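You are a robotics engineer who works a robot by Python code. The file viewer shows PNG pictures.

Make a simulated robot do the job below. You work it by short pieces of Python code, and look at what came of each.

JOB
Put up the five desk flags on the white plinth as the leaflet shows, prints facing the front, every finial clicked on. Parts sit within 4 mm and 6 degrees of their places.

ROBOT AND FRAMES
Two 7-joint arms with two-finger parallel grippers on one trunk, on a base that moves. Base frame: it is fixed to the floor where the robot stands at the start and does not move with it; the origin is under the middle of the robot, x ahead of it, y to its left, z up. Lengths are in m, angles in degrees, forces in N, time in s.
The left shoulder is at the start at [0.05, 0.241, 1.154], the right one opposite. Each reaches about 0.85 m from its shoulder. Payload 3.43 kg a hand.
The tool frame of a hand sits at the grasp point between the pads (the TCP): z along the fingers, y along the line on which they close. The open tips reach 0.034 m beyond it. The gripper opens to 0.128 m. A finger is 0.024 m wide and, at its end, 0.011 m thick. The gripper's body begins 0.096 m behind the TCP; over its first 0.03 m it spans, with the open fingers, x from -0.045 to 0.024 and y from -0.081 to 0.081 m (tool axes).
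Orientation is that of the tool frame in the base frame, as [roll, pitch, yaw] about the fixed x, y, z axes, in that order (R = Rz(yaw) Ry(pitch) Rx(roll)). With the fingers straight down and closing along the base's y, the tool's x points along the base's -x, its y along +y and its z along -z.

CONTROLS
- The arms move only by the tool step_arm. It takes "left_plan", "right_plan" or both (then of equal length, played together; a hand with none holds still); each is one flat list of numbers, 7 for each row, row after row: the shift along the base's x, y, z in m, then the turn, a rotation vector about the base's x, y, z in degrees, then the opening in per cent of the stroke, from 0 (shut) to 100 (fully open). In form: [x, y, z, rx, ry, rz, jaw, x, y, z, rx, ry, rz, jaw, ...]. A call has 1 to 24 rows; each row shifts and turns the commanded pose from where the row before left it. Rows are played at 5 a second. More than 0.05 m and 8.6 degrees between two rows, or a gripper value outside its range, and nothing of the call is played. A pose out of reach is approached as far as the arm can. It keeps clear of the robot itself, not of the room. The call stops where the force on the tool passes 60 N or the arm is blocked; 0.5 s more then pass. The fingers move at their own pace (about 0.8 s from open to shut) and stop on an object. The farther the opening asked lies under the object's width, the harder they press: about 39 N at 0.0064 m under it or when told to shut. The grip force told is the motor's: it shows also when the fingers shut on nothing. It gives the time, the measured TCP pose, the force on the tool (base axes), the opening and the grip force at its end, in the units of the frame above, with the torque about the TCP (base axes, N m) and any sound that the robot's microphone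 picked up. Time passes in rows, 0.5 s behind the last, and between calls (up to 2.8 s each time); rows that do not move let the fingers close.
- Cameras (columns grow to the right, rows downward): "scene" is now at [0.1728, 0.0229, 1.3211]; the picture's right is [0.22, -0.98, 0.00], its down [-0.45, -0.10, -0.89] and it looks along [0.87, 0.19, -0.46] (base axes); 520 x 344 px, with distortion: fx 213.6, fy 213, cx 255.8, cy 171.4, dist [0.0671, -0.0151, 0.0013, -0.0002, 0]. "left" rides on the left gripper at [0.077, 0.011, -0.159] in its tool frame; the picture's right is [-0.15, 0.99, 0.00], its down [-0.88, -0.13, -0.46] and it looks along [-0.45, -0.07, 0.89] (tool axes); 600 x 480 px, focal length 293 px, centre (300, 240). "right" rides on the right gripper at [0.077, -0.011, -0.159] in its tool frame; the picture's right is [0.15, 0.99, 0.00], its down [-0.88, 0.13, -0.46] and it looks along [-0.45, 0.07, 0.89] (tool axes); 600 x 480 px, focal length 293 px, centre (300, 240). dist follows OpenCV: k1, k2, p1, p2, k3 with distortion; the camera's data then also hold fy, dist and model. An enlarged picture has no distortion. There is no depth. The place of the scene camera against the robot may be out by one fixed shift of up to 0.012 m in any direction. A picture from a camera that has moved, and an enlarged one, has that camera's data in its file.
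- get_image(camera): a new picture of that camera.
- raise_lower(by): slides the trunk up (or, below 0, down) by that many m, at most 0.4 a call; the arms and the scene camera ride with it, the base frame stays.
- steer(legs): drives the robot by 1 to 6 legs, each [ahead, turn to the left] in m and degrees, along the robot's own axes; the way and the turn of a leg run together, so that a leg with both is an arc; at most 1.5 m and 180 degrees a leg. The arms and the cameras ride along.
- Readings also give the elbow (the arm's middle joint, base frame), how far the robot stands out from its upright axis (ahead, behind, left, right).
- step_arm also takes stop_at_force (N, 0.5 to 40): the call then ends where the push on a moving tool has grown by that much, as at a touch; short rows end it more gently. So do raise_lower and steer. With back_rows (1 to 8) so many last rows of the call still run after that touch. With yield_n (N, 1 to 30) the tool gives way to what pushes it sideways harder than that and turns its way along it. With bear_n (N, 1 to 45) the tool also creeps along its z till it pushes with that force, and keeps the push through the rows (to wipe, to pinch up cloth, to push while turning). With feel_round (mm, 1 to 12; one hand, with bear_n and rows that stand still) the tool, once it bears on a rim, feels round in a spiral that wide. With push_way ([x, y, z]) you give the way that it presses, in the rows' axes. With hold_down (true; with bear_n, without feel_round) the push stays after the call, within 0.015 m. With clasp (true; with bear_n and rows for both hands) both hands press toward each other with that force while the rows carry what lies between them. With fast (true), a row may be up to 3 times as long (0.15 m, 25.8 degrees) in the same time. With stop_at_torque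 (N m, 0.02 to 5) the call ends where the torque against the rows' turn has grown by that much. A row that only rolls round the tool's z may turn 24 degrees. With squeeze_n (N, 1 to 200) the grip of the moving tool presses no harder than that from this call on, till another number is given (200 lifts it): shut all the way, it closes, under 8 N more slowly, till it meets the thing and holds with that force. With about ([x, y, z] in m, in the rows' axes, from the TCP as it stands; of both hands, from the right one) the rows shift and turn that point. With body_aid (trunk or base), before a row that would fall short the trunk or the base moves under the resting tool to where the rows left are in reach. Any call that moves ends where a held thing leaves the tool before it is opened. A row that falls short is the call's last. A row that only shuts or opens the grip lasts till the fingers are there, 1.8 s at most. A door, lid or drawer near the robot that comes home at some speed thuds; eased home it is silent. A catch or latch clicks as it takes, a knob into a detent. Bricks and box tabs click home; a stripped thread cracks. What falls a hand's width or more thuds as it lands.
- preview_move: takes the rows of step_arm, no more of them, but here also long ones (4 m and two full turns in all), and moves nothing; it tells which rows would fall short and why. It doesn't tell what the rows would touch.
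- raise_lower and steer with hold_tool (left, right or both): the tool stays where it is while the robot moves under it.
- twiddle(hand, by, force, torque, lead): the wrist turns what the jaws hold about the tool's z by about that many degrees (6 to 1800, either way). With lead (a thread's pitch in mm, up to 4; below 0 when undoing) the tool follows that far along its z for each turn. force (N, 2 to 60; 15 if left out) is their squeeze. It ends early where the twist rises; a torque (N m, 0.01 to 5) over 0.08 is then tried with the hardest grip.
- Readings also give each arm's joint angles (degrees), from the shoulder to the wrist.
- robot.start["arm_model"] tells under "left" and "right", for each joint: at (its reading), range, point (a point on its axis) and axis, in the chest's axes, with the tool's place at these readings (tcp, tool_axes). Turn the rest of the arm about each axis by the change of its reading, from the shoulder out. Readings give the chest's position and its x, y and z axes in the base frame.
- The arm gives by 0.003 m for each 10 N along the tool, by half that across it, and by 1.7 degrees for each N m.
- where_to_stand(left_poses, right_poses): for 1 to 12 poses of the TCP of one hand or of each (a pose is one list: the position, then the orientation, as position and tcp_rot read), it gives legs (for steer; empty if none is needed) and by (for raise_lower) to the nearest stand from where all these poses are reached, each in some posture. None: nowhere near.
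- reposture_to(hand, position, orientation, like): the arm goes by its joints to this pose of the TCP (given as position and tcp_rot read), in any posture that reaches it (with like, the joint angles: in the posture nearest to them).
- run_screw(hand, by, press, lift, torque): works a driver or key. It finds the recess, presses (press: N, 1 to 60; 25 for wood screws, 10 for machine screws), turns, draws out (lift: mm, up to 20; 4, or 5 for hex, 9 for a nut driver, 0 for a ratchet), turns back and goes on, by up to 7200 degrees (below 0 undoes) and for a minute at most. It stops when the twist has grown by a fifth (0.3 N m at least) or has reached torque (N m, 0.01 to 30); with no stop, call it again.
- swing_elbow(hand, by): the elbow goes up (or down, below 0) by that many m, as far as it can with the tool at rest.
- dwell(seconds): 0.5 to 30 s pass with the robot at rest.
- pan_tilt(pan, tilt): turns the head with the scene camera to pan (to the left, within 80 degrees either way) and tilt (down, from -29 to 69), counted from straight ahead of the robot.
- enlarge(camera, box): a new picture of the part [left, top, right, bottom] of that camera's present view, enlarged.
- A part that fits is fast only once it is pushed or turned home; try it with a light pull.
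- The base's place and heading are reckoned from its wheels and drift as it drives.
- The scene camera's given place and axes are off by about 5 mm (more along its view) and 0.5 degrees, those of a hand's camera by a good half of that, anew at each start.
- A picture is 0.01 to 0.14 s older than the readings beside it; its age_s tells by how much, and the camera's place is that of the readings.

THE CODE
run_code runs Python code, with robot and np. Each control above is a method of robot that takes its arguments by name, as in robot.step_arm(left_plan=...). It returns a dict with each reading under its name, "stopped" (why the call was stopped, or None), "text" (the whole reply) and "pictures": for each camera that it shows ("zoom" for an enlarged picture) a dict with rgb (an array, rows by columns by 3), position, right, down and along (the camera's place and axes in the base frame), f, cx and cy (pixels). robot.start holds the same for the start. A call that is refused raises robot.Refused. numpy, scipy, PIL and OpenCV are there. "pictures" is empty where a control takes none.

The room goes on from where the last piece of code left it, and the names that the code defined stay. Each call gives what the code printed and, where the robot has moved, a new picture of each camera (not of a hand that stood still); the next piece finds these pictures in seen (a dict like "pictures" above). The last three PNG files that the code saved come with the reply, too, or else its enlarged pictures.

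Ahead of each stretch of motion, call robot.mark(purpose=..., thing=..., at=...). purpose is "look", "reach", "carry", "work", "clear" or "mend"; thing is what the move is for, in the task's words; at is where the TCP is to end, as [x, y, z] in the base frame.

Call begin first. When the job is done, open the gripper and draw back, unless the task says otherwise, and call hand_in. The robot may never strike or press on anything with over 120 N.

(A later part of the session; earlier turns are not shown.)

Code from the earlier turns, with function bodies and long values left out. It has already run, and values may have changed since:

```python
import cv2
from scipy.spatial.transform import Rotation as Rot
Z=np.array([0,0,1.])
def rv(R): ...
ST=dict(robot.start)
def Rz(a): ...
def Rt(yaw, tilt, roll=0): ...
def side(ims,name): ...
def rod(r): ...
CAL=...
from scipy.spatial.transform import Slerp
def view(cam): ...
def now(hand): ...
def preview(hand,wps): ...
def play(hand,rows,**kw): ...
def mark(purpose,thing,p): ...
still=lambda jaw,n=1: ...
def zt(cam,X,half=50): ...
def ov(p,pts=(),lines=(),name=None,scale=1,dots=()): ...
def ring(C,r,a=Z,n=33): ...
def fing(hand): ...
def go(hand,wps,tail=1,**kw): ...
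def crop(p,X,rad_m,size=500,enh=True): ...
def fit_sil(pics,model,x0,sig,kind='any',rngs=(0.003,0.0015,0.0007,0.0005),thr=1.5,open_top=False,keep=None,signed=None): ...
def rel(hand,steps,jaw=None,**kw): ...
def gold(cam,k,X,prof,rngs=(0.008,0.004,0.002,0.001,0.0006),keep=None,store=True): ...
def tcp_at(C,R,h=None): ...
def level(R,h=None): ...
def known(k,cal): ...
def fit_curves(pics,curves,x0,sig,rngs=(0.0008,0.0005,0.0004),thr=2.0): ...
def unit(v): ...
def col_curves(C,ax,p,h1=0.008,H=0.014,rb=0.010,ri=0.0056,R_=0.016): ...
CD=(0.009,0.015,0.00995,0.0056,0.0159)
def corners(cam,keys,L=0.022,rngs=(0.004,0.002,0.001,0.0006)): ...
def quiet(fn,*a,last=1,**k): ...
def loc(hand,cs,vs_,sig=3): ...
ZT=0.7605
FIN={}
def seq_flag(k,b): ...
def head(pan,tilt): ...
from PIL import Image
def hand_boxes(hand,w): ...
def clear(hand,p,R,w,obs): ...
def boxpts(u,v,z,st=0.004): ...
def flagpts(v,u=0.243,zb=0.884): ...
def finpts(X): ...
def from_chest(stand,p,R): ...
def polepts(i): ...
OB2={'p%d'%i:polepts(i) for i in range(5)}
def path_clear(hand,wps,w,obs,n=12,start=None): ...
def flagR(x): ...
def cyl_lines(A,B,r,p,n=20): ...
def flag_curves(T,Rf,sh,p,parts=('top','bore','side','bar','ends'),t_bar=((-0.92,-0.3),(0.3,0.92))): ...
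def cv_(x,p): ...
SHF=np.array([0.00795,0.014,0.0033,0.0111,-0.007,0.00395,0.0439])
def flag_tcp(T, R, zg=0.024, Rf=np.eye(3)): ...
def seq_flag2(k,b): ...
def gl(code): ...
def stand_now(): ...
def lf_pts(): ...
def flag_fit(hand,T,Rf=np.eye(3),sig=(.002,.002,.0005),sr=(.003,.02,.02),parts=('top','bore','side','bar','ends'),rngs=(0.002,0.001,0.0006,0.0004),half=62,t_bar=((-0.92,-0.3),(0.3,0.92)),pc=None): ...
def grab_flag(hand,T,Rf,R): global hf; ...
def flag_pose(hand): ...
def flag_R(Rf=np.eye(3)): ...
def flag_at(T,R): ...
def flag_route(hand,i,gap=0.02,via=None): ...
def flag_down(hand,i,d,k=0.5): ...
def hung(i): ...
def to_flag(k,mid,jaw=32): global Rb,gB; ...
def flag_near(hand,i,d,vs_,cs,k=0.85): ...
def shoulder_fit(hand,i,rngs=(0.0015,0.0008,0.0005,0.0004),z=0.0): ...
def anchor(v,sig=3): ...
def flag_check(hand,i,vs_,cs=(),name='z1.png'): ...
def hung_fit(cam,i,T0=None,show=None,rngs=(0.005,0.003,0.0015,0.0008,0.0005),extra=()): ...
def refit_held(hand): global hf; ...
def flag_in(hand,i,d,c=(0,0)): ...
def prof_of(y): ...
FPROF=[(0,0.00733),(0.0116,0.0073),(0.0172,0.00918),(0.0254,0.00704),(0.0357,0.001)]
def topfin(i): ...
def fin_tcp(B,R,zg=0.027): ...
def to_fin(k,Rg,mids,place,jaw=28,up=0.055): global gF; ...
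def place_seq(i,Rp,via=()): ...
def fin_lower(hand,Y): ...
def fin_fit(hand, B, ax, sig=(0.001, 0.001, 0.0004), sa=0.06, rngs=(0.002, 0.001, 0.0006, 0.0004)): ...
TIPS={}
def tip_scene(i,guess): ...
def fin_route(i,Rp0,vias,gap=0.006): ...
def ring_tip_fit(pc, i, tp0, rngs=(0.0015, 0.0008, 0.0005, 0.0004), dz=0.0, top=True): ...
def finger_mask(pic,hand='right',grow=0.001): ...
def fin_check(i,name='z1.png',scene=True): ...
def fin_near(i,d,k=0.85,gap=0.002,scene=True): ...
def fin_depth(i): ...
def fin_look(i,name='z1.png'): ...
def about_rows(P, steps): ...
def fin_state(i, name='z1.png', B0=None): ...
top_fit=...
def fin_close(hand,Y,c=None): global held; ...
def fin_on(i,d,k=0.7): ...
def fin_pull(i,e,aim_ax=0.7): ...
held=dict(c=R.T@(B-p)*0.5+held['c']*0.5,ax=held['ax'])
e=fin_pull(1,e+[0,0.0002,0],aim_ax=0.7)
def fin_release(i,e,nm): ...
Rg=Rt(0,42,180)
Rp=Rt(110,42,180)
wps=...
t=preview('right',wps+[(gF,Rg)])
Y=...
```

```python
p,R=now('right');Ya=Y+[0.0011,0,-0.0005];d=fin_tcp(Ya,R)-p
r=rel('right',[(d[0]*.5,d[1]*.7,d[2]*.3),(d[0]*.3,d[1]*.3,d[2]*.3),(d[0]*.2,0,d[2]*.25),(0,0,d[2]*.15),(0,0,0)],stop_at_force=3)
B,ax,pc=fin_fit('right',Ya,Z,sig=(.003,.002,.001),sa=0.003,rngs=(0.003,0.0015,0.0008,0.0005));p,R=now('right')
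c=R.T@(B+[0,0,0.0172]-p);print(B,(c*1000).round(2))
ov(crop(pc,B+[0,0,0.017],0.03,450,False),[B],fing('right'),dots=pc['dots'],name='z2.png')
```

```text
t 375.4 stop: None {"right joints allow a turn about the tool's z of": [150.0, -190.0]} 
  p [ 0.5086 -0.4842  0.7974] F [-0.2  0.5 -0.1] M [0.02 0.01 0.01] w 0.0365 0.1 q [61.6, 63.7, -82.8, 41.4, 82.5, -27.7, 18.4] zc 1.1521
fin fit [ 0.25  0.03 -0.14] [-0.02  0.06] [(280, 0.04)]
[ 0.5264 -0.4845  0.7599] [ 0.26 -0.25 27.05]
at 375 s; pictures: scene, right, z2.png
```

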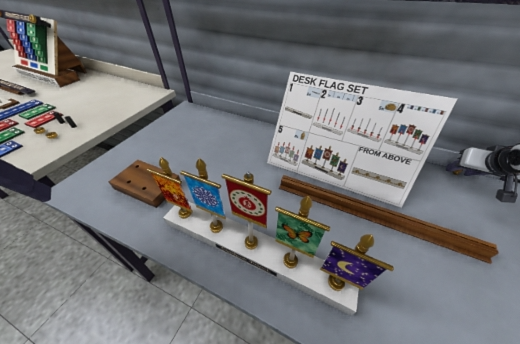

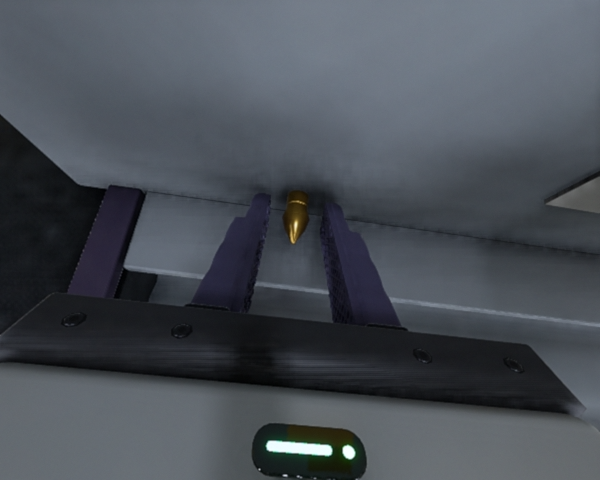

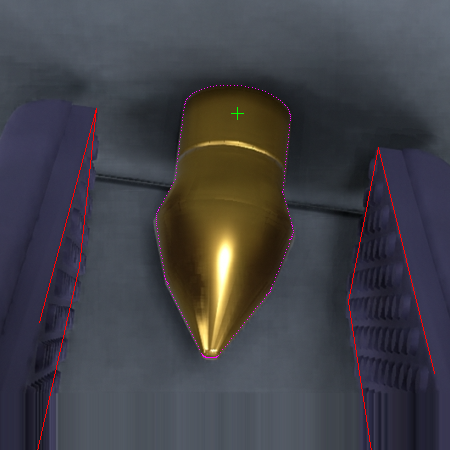

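```python
fin_close('right',B,c)
OB2.pop('f4');p,R=now('right');print(held['ax'],R.T@Z);held['ax']=R.T@Z
TIPS[2],pc=quiet(tip_scene,2,TIPS[2],last=1)
wps,ok=fin_route(2,Rt(112,42,180),[((0.33,-0.40,1.03),0.3),((0.11,-0.06,1.13),0.92)],gap=0.006)
wps[0]=(p+[-0.012,0,0.06],R)
```

```text
t 376.1 stop: None {'left_mean force': [0.16, 0.13, -0.15], 'right_mean force': [0.22, 0.15, -0.03], "right joints allow a turn about the tool's z of": [150.0, -190.0]} 
  p [ 0.5086 -0.4829  0.797 ] F [-1.  -0.2  0.3] M [-0.01  0.01  0.01] w 0.0167 39.1 q [61.6, 63.6, -82.8, 41.4, 82.5, -27.7, 18.4] zc 1.1521
fin fit [ 0.68 -0.02 -0.61] [ 0.9 -0.1] [(264, 0.05)]
ridge in tool [-0.09 -0.19 27.63] axis [ 0.9 -0.1]
[-0.6793 -0.0059 -0.7338] [-0.6677 -0.004  -0.7445]
tip 2 [-0.82  0.61  0.  ]
every row is in reach
[(0.025, 'rail', 'tip1', np.float64(0.0)), (0.039, 'rail', 'tip1', np.float64(0.0)), (0.084, 'easel', 'tip1', np.float64(0.09)), (0.06, 'hung2', 'tip-1', np.float64(1.0)), (0.02, 'hung2', 'tip-1', np.float64(1.0))]
at 376 s; pictures: scene, right, z2.png
```

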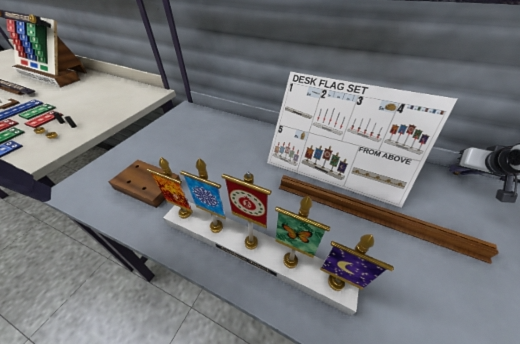

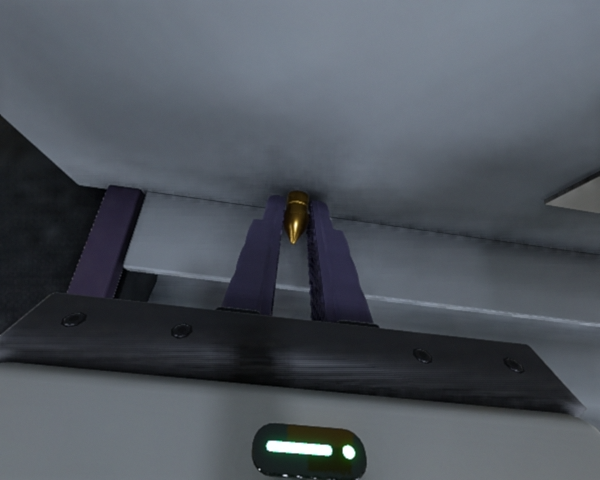

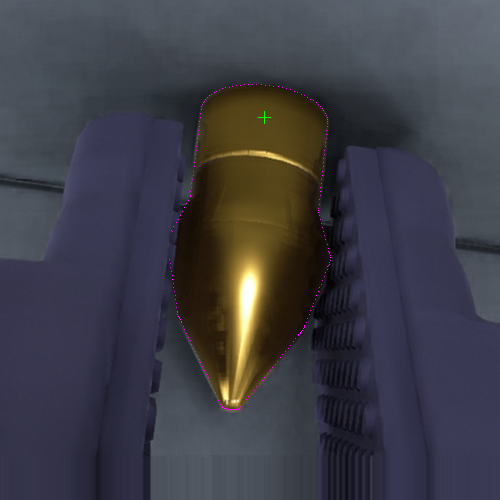

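```python
t=preview('right',wps);print(t)
if t.startswith('every'):
    mark('carry','fifth finial',wps[-1][0]-[0,0,0.015])
    r=go('right',wps,tail=2,vmax=0.045,vend=0.003,rnd=0.04)
    d,B,ax=fin_check(2)
```

```text
every row is in reach
t 381.2 stop: None {"right joints allow a turn about the tool's z of": [190.0, -160.0]} 
  p [ 0.0071 -0.0158  1.0841] F [ 0.6  0.2 -0.7] M [-0.   -0.01  0.  ] w 0.017 39.2 q [90.2, 52.6, -68.8, 119.8, 107.8, -66.7, -9.7] zc 1.1529
t 381.6 stop: None {'left_mean force': [0.05, 0.23, 0.03], 'right_mean force': [0.4, -0.18, -0.41], "right joints allow a turn about the tool's z of": [190.0, -160.0]} 
  p [ 0.0071 -0.0159  1.0841] F [0.7 0.1 0.7] M [-0.02 -0.04  0.  ] w 0.017 39.1 q [90.2, 52.6, -68.8, 119.8, 107.8, -66.7, -9.7] zc 1.1529
  rows 26 err mm [1.3 0.5 1.5] deg [ 0.23  0.18 -0.26]
tip/ring [-0.41  0.89] [(68, 68, 0.099)]
scene pFR [ 0.07 -0.02] (38, 38, 0.02) True
fit [ 0.34  0.29 -0.34] 0.22 [(124, 0.2), (63, 0.19)]
base - tip [ 1.98 -0.58  7.3 ] held-only [ 1.7  -0.25  7.63] axis [0.37 1.84]
at 382 s; pictures: scene, right, z1.png
```

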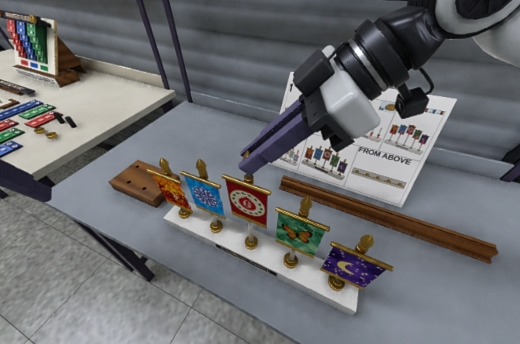

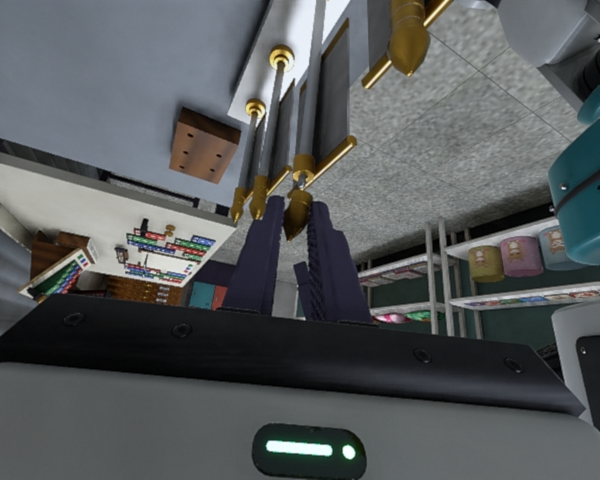

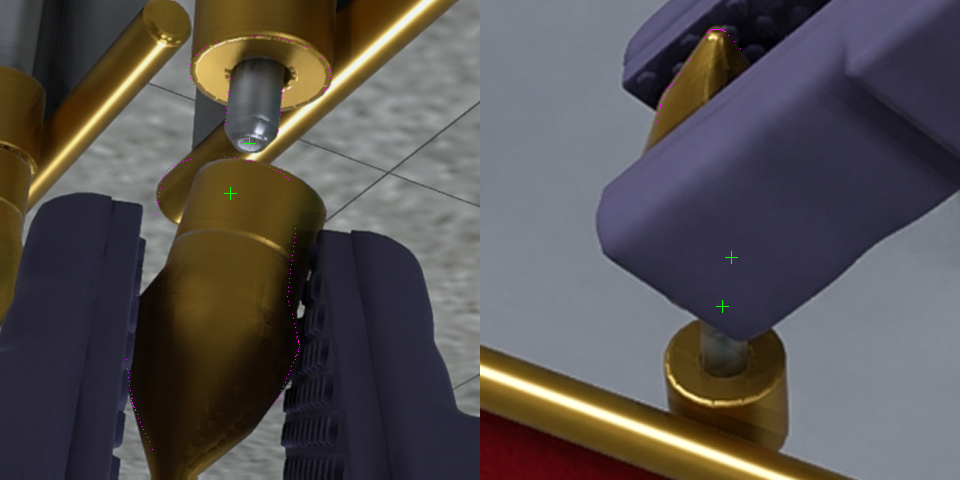

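```python
p,R=now('right');B0=p+R@held['c'];M=B0+0.0172*(R@held['ax'])
pt=zt('right',M,50);ps=zt('scene',M,43);hull=finger_mask(ps)
res=[]
for a0 in(-14,-10,-6):
    ax0=unit(Z+np.tan(np.radians(a0))*R[:,1])
    def keep(pic,X3,uv):
        if pic is pt: return np.ones(len(uv),bool)
        return np.array([cv2.pointPolygonTest(hull,(float(a),float(b)),False)<0 for a,b in uv])
    def model(x):
        a=unit(ax0+[x[3],x[4],0]);return (M+x[:3]-0.0172*a,a,FPROF)
    x,info=fit_sil([pt,ps],model,np.zeros(5),[.001,.001,.001,.1,.1],kind='gold',rngs=(0.002,0.0012,0.0008,0.0005),thr=2,keep=keep)
    B,ax,_=model(x);print(a0,(x[:3]*1000).round(2),np.degrees(ax[:2]).round(2),'tool',(R.T@ax).round(3),info,((B-TIPS[2])*1000).round(2));res.append((info[0][1],B,ax,pt['dots'],ps['dots']))
_,B,ax,d1,d2=min(res,key=lambda r_:r_[0])
side([ov(crop(pt,M,0.03,560,False),[B,TIPS[2]],dots=d1),ov(crop(ps,M,0.03,560,False),[B,TIPS[2]],dots=d2)],'z1.png')
```

```text
-14 [-0.46  0.96 -1.18] [9.66 4.2 ] tool [-0.664 -0.186 -0.724] [(273, 0.09), (69, 0.15)] [-1.61 -0.62  6.75]
-10 [-0.46  0.95 -1.17] [9.65 4.21] tool [-0.664 -0.186 -0.724] [(274, 0.09), (69, 0.16)] [-1.61 -0.63  6.75]
-6 [-0.46  0.95 -1.17] [9.65 4.21] tool [-0.664 -0.186 -0.724] [(274, 0.09), (69, 0.16)] [-1.61 -0.63  6.75]
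at 382 s; pictures: z1.png
```

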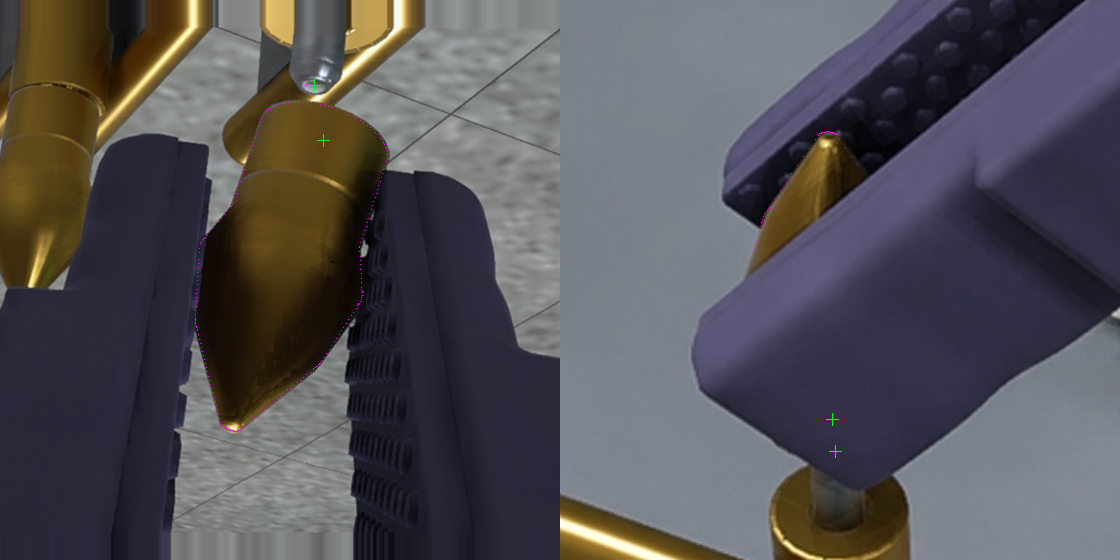

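```python
held=dict(c=R.T@(B-p),ax=R.T@ax)
V=known('V2',CAL);seat=V+[-0.0008,0.0005,0.0143]
tt=np.linspace(0,2*np.pi,24);bar=np.array([[V[0]-0.0115+0.004*np.cos(t_),v_,V[2]+0.0067+0.004*np.sin(t_)] for t_ in tt for v_ in np.arange(-0.044,0.0441,0.002)])
rg=np.vstack([ring(V+[-0.0008,0,0.0143],0.008),ring(V+[-0.0008,0,0.0143],0.0075)])
def tipclear(p_,R_,w,X):
    Y_=(X-p_)@R_;out=[]
    for sg in(-1,1):
        lo=np.array([-0.012,min(sg*w/2,sg*(w/2+0.012)),-0.02]);hi=np.array([0.012,max(sg*w/2,sg*(w/2+0.012)),0.034])
        out.append(round(1000*float(np.linalg.norm(np.maximum(0,np.maximum(lo-Y_,Y_-hi)),axis=1).min()),1))
    return out
for dy in(0,10,20):
    Rp=Rz(np.radians(dy))@level(R);g=tcp_at(seat,Rp)
    print(dy,'bar',tipclear(g,Rp,0.018,bar),tipclear(g,Rp,0.032,bar),'ring',tipclear(g,Rp,0.018,rg),clear('right',g,Rp,0.034,{k:OB2[k] for k in('top1','top3','top4','hung3')}),preview('right',[(tcp_at(TIPS[2]+[0,0,0.006],Rp),Rp),(g,Rp)]))
```

```text
0 bar [23.3, 6.1] [29.5, 6.1] ring [8.5, 4.0] {'top1': (0.073, 'tip-1'), 'top3': (0.049, 'fin1'), 'top4': (0.1, 'cam'), 'hung3': (0.055, 'tip1')} every row is in reach
10 bar [23.3, 5.7] [28.8, 5.7] ring [8.5, 4.0] {'top1': (0.069, 'tip-1'), 'top3': (0.042, 'fin1'), 'top4': (0.118, 'cam'), 'hung3': (0.052, 'tip1')} every row is in reach
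20 bar [22.8, 5.5] [27.5, 5.0] ring [8.6, 4.0] {'top1': (0.066, 'tip-1'), 'top3': (0.038, 'fin1'), 'top4': (0.128, 'body'), 'hung3': (0.049, 'tip1')} every row is in reach
at 382 s; pictures: scene
```

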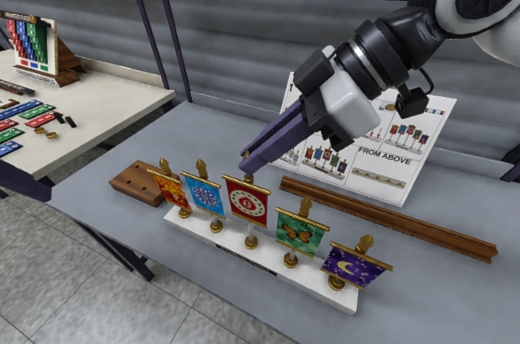

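```python
p,R=now('right');B=p+R@held['c'];w=np.degrees(rv(level(R)@R.T));s_=TIPS[2]+[0,0,0.0068]-B
mark('mend','fifth finial',tcp_at(TIPS[2]+[0,0,0.0068],level(R)))
r=rel('right',about_rows(B,[(s_*f,w*f) for f in(.2,.3,.3,.15,.05)])+[(0,0,0)]*2)
d,B,ax=fin_check(2)
```

```text
t 383.1 stop: None {'left_mean force': [0.14, 0.34, -0.32], 'right_mean force': [-0.21, 0.4, -0.09], "right joints allow a turn about the tool's z of": [180.0, -160.0]} 
  p [ 0.0012 -0.0186  1.0829] F [0.2 0.3 0.7] M [ 0.01 -0.01 -0.01] w 0.017 39.2 q [91.1, 54.7, -69.1, 127.9, 97.7, -63.7, -6.3] zc 1.1529
tip/ring [ 0.35 -0.22] [(64, 68, 0.105)]
scene pFR [-0.03  0.02] (38, 38, 0.02) True
fit [ 0.28 -0.74  0.37] -0.05 [(223, 0.07), (75, 0.08)]
base - tip [-1.47 -0.16  6.09] held-only [-1.78  0.51  5.72] axis [-0.05 -0.04]
at 383 s; pictures: scene, right, z1.png
```

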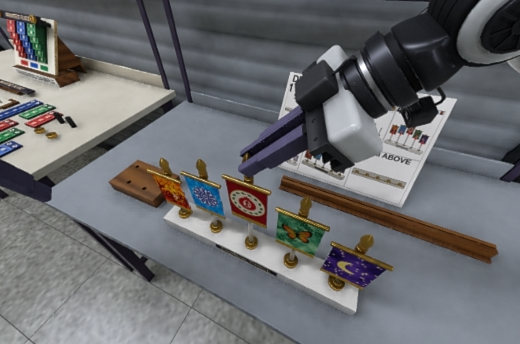

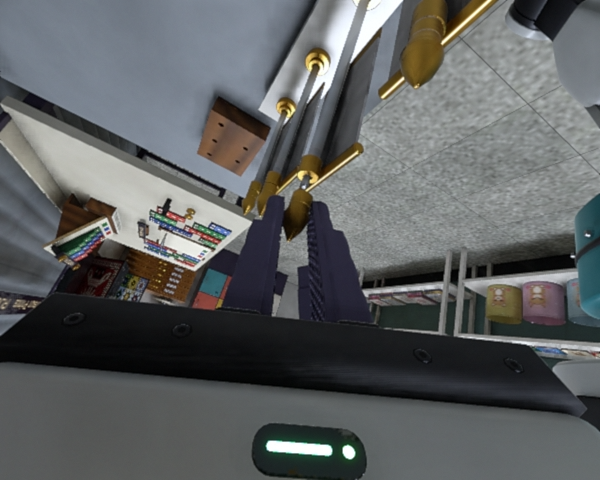

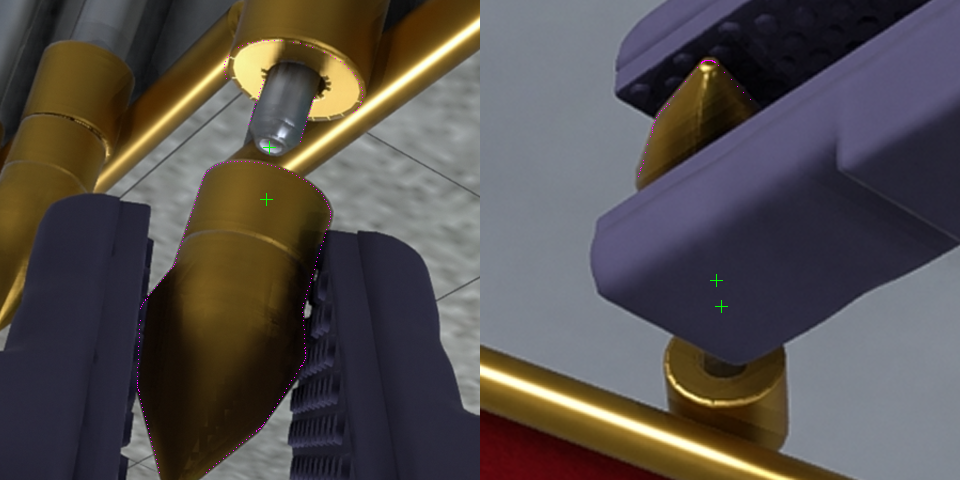

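```python
p,R=now('right');held=dict(c=R.T@(B-p)*0.7+held['c']*0.3,ax=held['ax'])
mark('carry','fifth finial',p-d+[0,0,0.002])
d,B,ax=fin_near(2,d,k=0.8)
p,R=now('right');held=dict(c=R.T@(B-p)*0.5+held['c']*0.5,ax=held['ax'])
if np.linalg.norm(d[:2])<0.001:
    mark('work','fifth finial',p-[0,0,d[2]+0.009])
    r=fin_on(2,d,k=0.6);e=fin_state(2,'z2.png')
```

```text
t 383.8 stop: None {"right joints allow a turn about the tool's z of": [180.0, -160.0]} 
  p [ 0.0019 -0.0181  1.0797] F [-0.2 -0.7 -0.3] M [ 0.01  0.03 -0.02] w 0.017 38.5 q [90.6, 54.8, -69.3, 128.0, 97.2, -63.3, -6.4] zc 1.1529
fit [-0.18  0.44 -0.29] -0.02 [(274, 0.06), (80, 0.18)]
base - tip [-0.59 -0.33  2.48] held-only [-0.58 -0.46  2.76] axis [-0.43  1.15]
t 386.2 stop: stopped in row 10 (right hand): the force on the tool changed by as much as was asked; the commanded pose now lies on the row's line, as far along as the tool got {"right joints allow a turn about the tool's z of": [180.0, -160.0], 'heard': 'snap', 'stopped in row 10 (right hand)': "the force on the tool changed by as much as was asked; the commanded pose now lies on the row's line, as far along as the tool got"} 
  p [ 0.0024 -0.0178  1.0684] F [-0.1 -0.8 -0.7] M [-0.06 -0.03  0.01] w 0.017 39.4 q [89.2, 55.0, -70.0, 128.5, 95.6, -62.5, -6.6] zc 1.1528
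base - tip (FK) [ 0.03  0.58 -8.75]
HEARD snap
FK base - seat [-0.79  1.19 -0.05] axis [0.01 0.32]
at 386 s; pictures: scene, right, z1.png, z2.png
```

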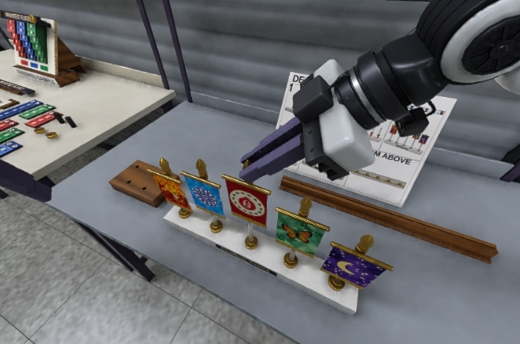

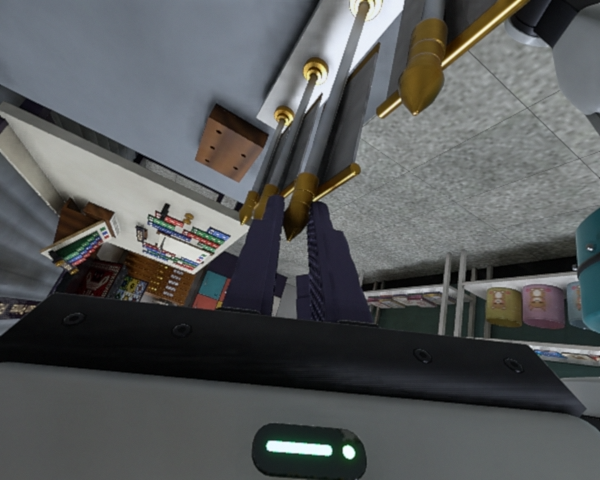

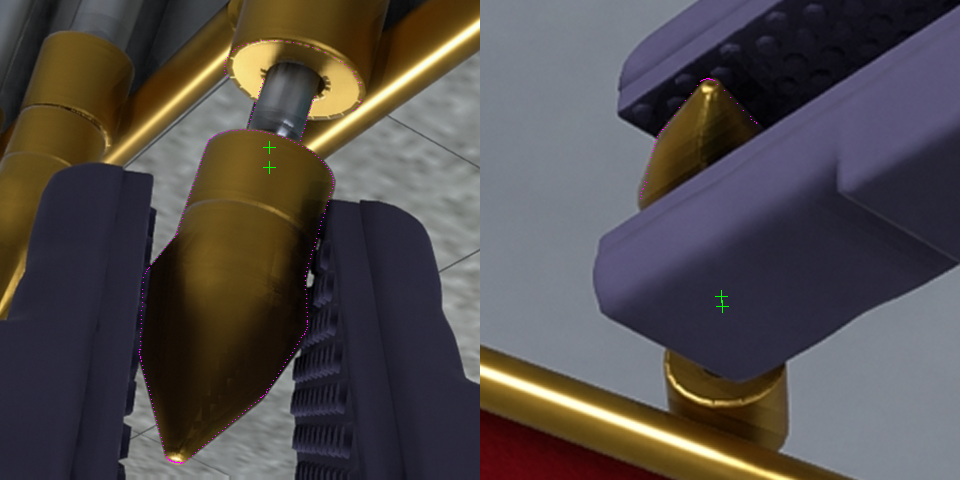

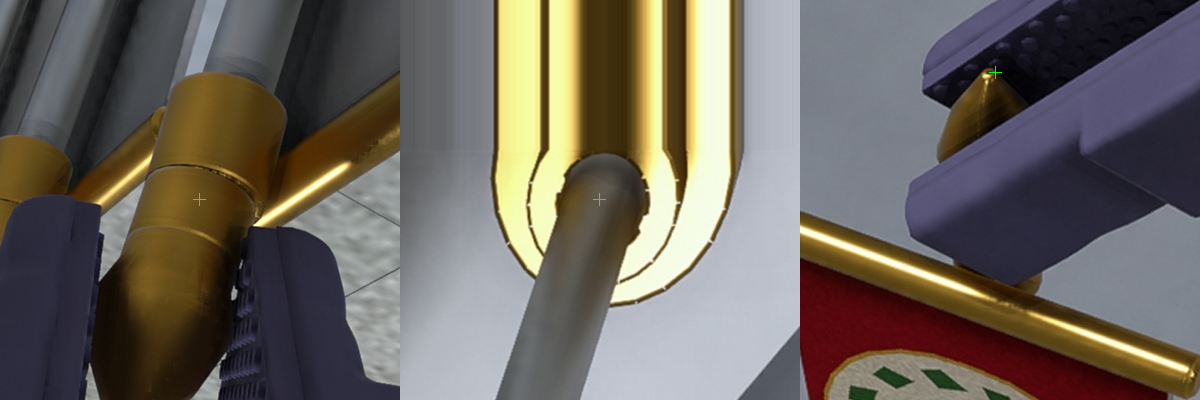

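```python
e=fin_pull(2,e,aim_ax=0.7)
```

```text
t 387.2 stop: None {'left_mean force': [-0.37, 0.37, -0.12], 'right_mean force': [0.16, 0.06, -0.89], "right joints allow a turn about the tool's z of": [180.0, -160.0]} 
  p [ 0.0038 -0.0193  1.0717] F [-0.3 -0.6 -1. ] M [-0.09 -0.12 -0.01] w 0.017 38.9 q [89.1, 55.6, -69.5, 128.3, 96.6, -62.3, -7.2] zc 1.1529
FK base - seat [ 0.3  -0.05  3.41] axis [ 0.53 -0.06]
at 387 s; pictures: scene, z1.png
```

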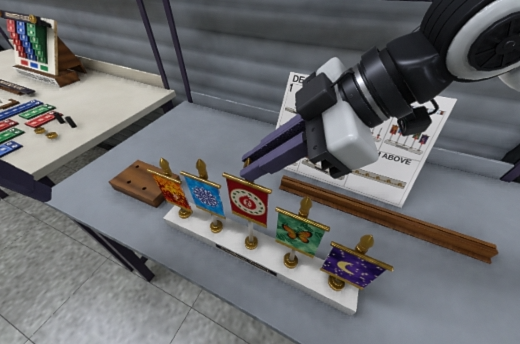

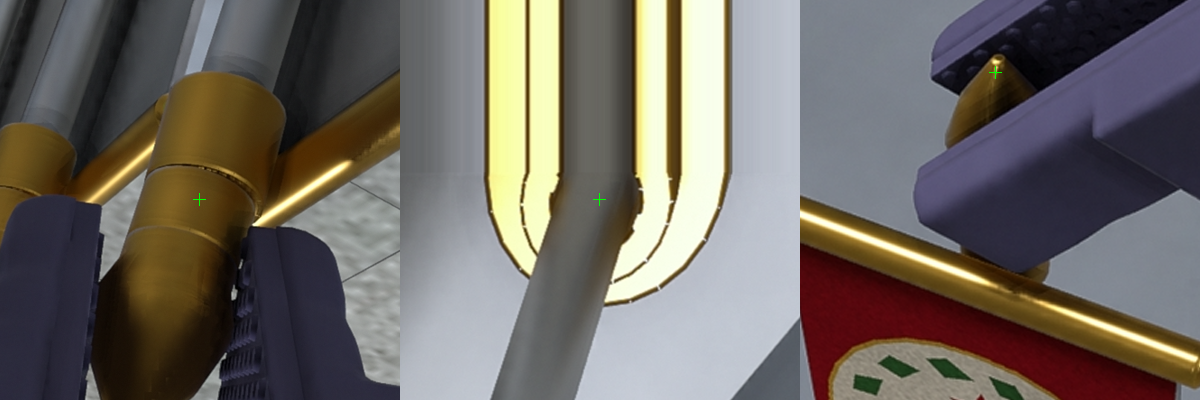

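```python
if fin_release(2,e,'fifth finial'):
    p,R=now('right');Re=Rt(100,30,180)
    wps=[(p-0.05*R[:,2]+[0,0,0.012],R,28),((0.09,-0.15,1.15),Slerp([0,1],Rot.from_matrix([R,Re]))(0.5).as_matrix(),100),((0.19,-0.33,1.12),Re,100)]
    print(preview('right',wps));print(path_clear('right',wps[:1],0.036,OB2),path_clear('right',wps[1:],0.128,OB2,start=wps[0][:2]))
```

```text
t 388.2 stop: None {"right joints allow a turn about the tool's z of": [180.0, -160.0]} 
  p [ 0.0036 -0.0195  1.0683] F [ 1.2 -0.6  1.8] M [-0.04 -0.08  0.02] w 0.017 38.9 q [88.6, 55.7, -69.7, 128.4, 96.3, -62.0, -7.4] zc 1.153
[-0.03 -0.29 -0.05]
t 389.0 stop: None {'left_mean force': [0.1, -0.21, 0.35], 'right_mean force': [-0.16, -0.24, 1.28], "right joints allow a turn about the tool's z of": [180.0, -160.0]} 
  p [ 0.004  -0.0196  1.0677] F [-0.1 -0.6 -0.5] M [0.01 0.03 0.02] w 0.036 0.1 q [88.5, 55.8, -69.7, 128.5, 96.1, -61.9, -7.4] zc 1.1529
right finial 2 off [-0.09  0.89  0.79] [(191, 0.04)]
every row is in reach
[(0.004, 'hung2', 'tip1', np.float64(0.0))] [(0.055, 'top3', 'tip1', np.float64(0.18)), (0.095, 'top3', 'tip1', np.float64(0.0))]
at 389 s; pictures: scene, right, z1.png
```

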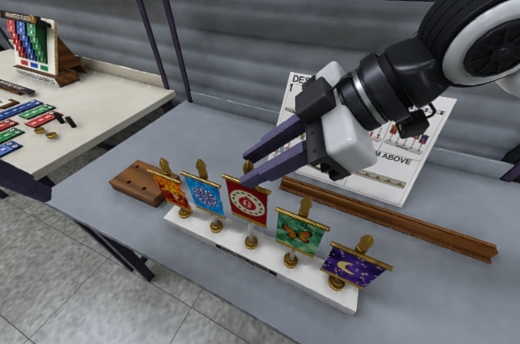

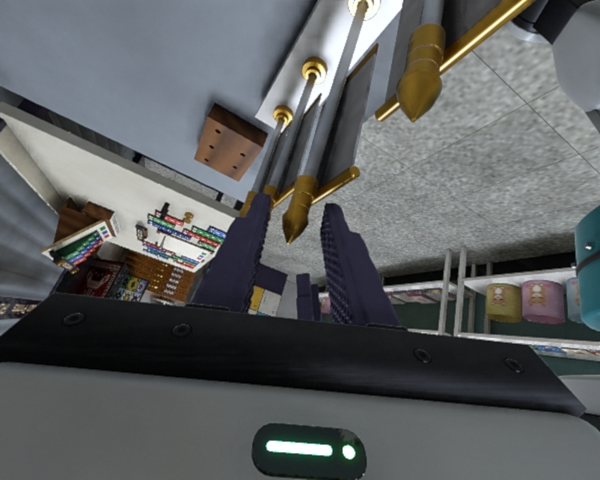

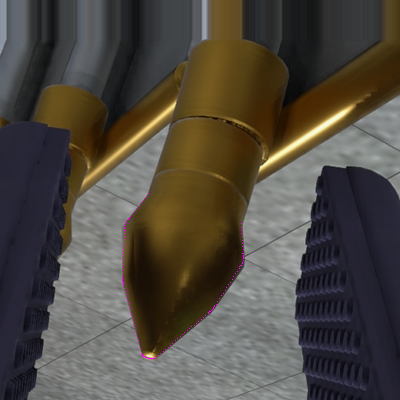

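```python
mark('clear','fifth finial',wps[-1][0])
r=go('right',wps,rnd=0.02,tail=2);print(r.get('heard'))
quiet(lambda:(corners('scene',('pFL','pFR')),anchor(view('scene'),1)),last=2)
ims=[];ims2=[]
for i in range(5):
    x_,pc=top_fit('scene',i)
    V=known('V%d'%i,CAL);T0=V+[x_[0]-0.0003,x_[1],0.0143];pf=zt('scene',V+[-0.008,0,0],50)
    x,info=fit_curves([pf],lambda x,p:flag_curves(T0+x[:3],rod(x[3:6]),SHF,p,('bar','ends')),[0,0,0,0,-0.05,0],[.0007,.0007,.0003,.005,.005,.05],rngs=(0.0012,0.0008,0.0005))
    print('  flag',i,'ring off',((T0+x[:3]-V-[0,0,0.014])*1000).round(2),'rot',np.degrees(x[3:]).round(2),info)
    ims.append(ov(crop(pf,V+[-0.005,0,0.015],0.055,380,False),dots=pf['dots']))
side(ims,'z1.png')
a=robot.enlarge(camera='scene',box=[140,140,410,325])['pictures']['zoom']['rgb'];Image.fromarray(a).resize((a.shape[1]*2,a.shape[0]*2),Image.LANCZOS).save('z2.png')
```

```text
t 392.1 stop: None {'left_mean force': [0.24, -0.08, -0.16], 'right_mean force': [-0.04, -0.16, 0.19], "right joints allow a turn about the tool's z of": [220.0, -120.0]} 
  p [ 0.1894 -0.3289  1.1177] F [ 0.7 -1.   0.4] M [ 0.02 -0.01  0.05] w 0.1281 0.1 q [89.9, 86.8, -58.2, 94.0, 118.9, -103.6, -48.1] zc 1.1532
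  rows 15 err mm [-0.6  1.1 -2.3] deg [ 0.11  0.45 -0.07]
None
scene pFL [0.14 0.26] (38, 38, 0.02) True
scene pFR [-0.02  0.02] (38, 38, 0.02) True
scene finial 0 off [-1.    0.24 -0.24] [(139, 0.17)]
  flag 0 ring off [-1.53 -0.4   0.11] rot [-0.47 -2.89 -0.27] [(108, 108, 0.056)]
scene finial 1 off [-0.27  0.45 -0.3 ] [(141, 0.1)]
  flag 1 ring off [-0.66 -0.05 -0.  ] rot [-0.18 -2.91  0.15] [(108, 108, 0.031)]
scene finial 2 off [-0.16  0.69 -0.45] [(146, 0.1)]
  flag 2 ring off [-1.06 -0.04  0.33] rot [ 0.07 -2.85 -0.28] [(108, 108, 0.025)]
scene finial 3 off [-0.72 -0.38 -0.35] [(154, 0.19)]
  flag 3 ring off [-1.3  -0.69  0.34] rot [ 0.17 -2.85  0.15] [(108, 108, 0.077)]
scene finial 4 off [-0.52 -0.31 -0.39] [(155, 0.11)]
  flag 4 ring off [-1.34 -0.2   0.28] rot [-0.15 -2.86 -0.55] [(107, 108, 0.048)]
at 392 s; pictures: scene, right, z1.png, z2.png
```

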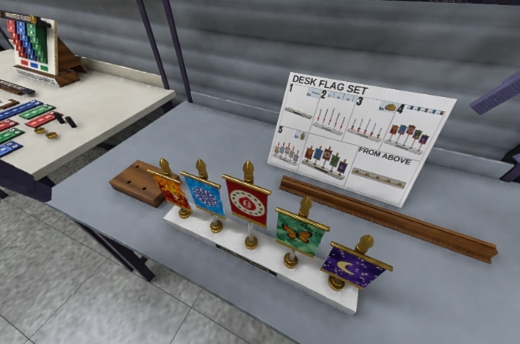

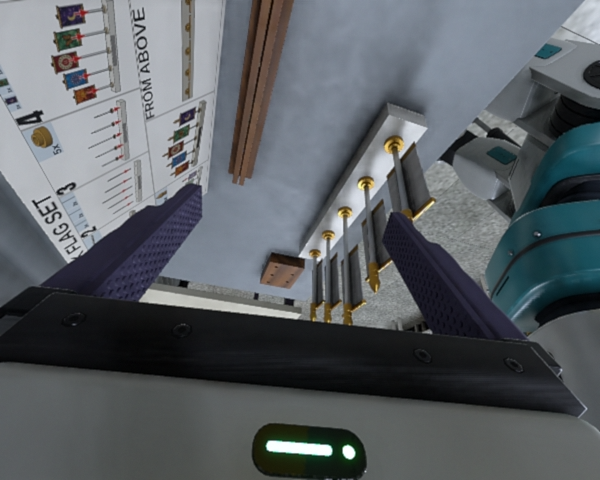

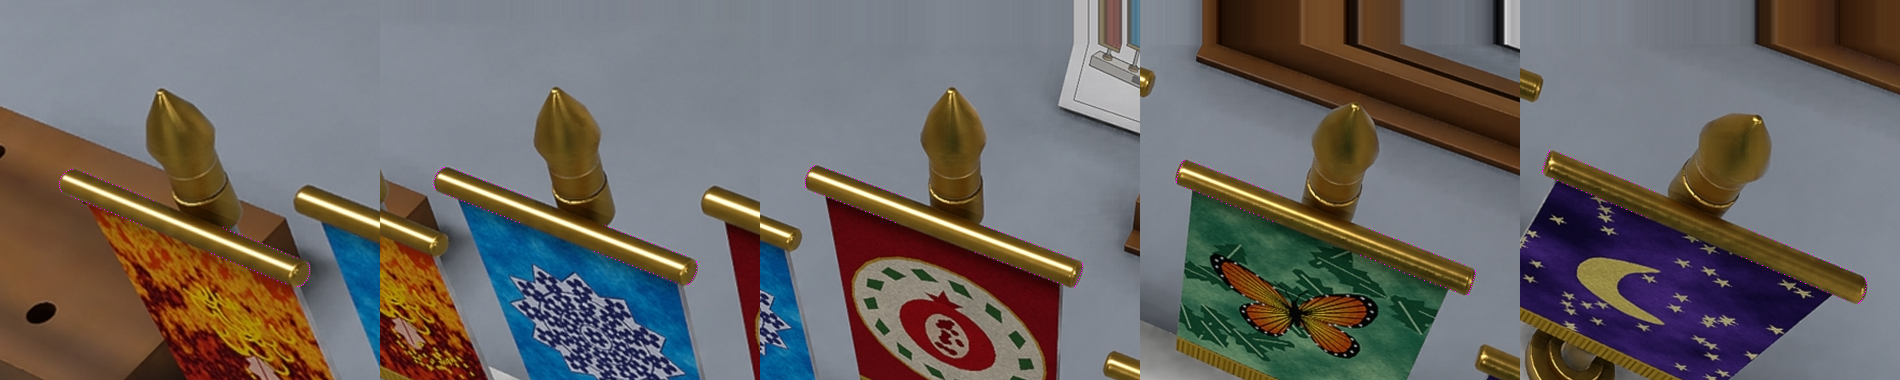

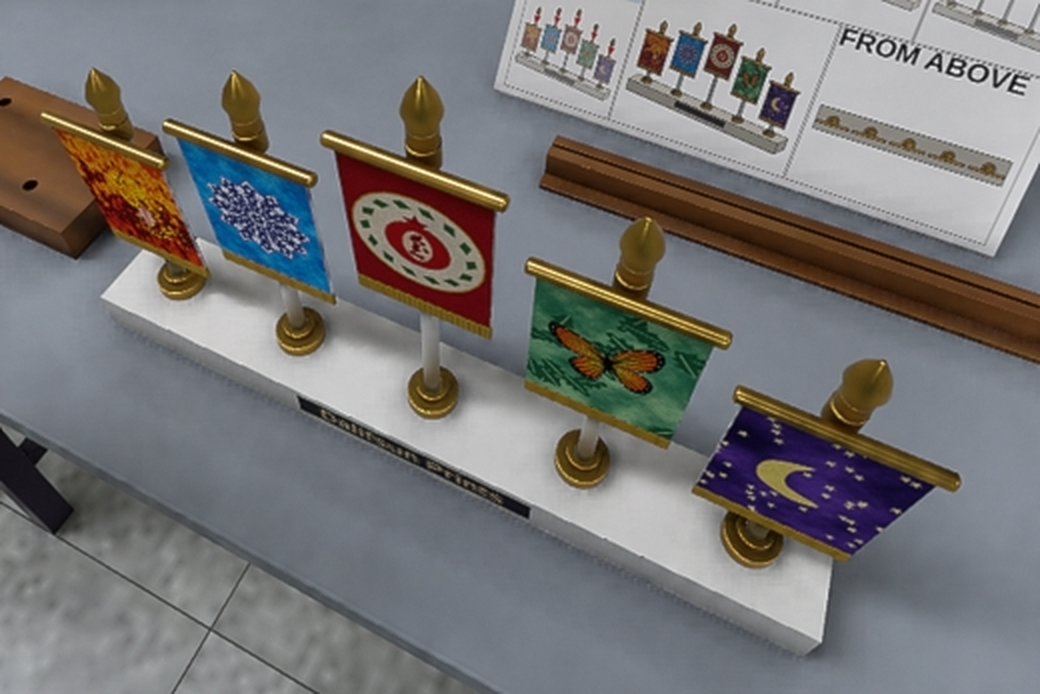

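```python
view('right')['d']=np.zeros(6);quiet(loc,'right',['pBR','pFR','pBL'],[],last=1)
ims=[]
for i in range(5):
    H=known('h%d'%i,CAL);P=[zt('scene',H+[0,0,0.007],43),zt('right',H+[0,0,0.007],50)]
    x,info=fit_curves(P,lambda x,p:col_curves(H+x,Z,p,*CD),[0,0,0],[.002,.002,.002],rngs=(0.002,0.001,0.0006))
    print(i,(x*1000).round(2),info);ims.append(ov(crop(P[1],H+[0,0,0.007],0.03,260,False),dots=P[1]['dots']))
side(ims,'z1.png');print(now('left')[0],now('right')[0],ST['left_grip_width'],ST['right_grip_width'])
```

```text
d [ 0.   0.5 -0. ] [-0.05 -0.02 -0.02]
0 [-0.15 -0.49 -0.01] [(178, 190, 0.217), (190, 190, 0.169)]
1 [-0.12 -0.27  0.17] [(187, 190, 0.156), (189, 190, 0.162)]
2 [-0.59 -0.01  0.12] [(188, 190, 0.144), (189, 190, 0.179)]
3 [-0.37  0.28  0.15] [(184, 190, 0.118), (181, 190, 0.17)]
4 [-0.35 -0.02  0.15] [(186, 190, 0.148), (184, 190, 0.178)]
[-0.1817  0.3078  1.0293] [ 0.1895 -0.3284  1.1177] 0.054 0.1281
at 392 s; pictures: z1.png
```

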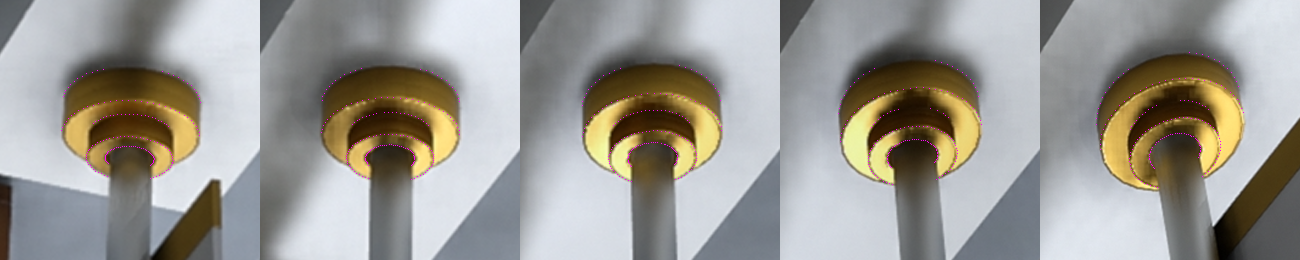

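Request:
hand_in()

```text
Handed in.
```

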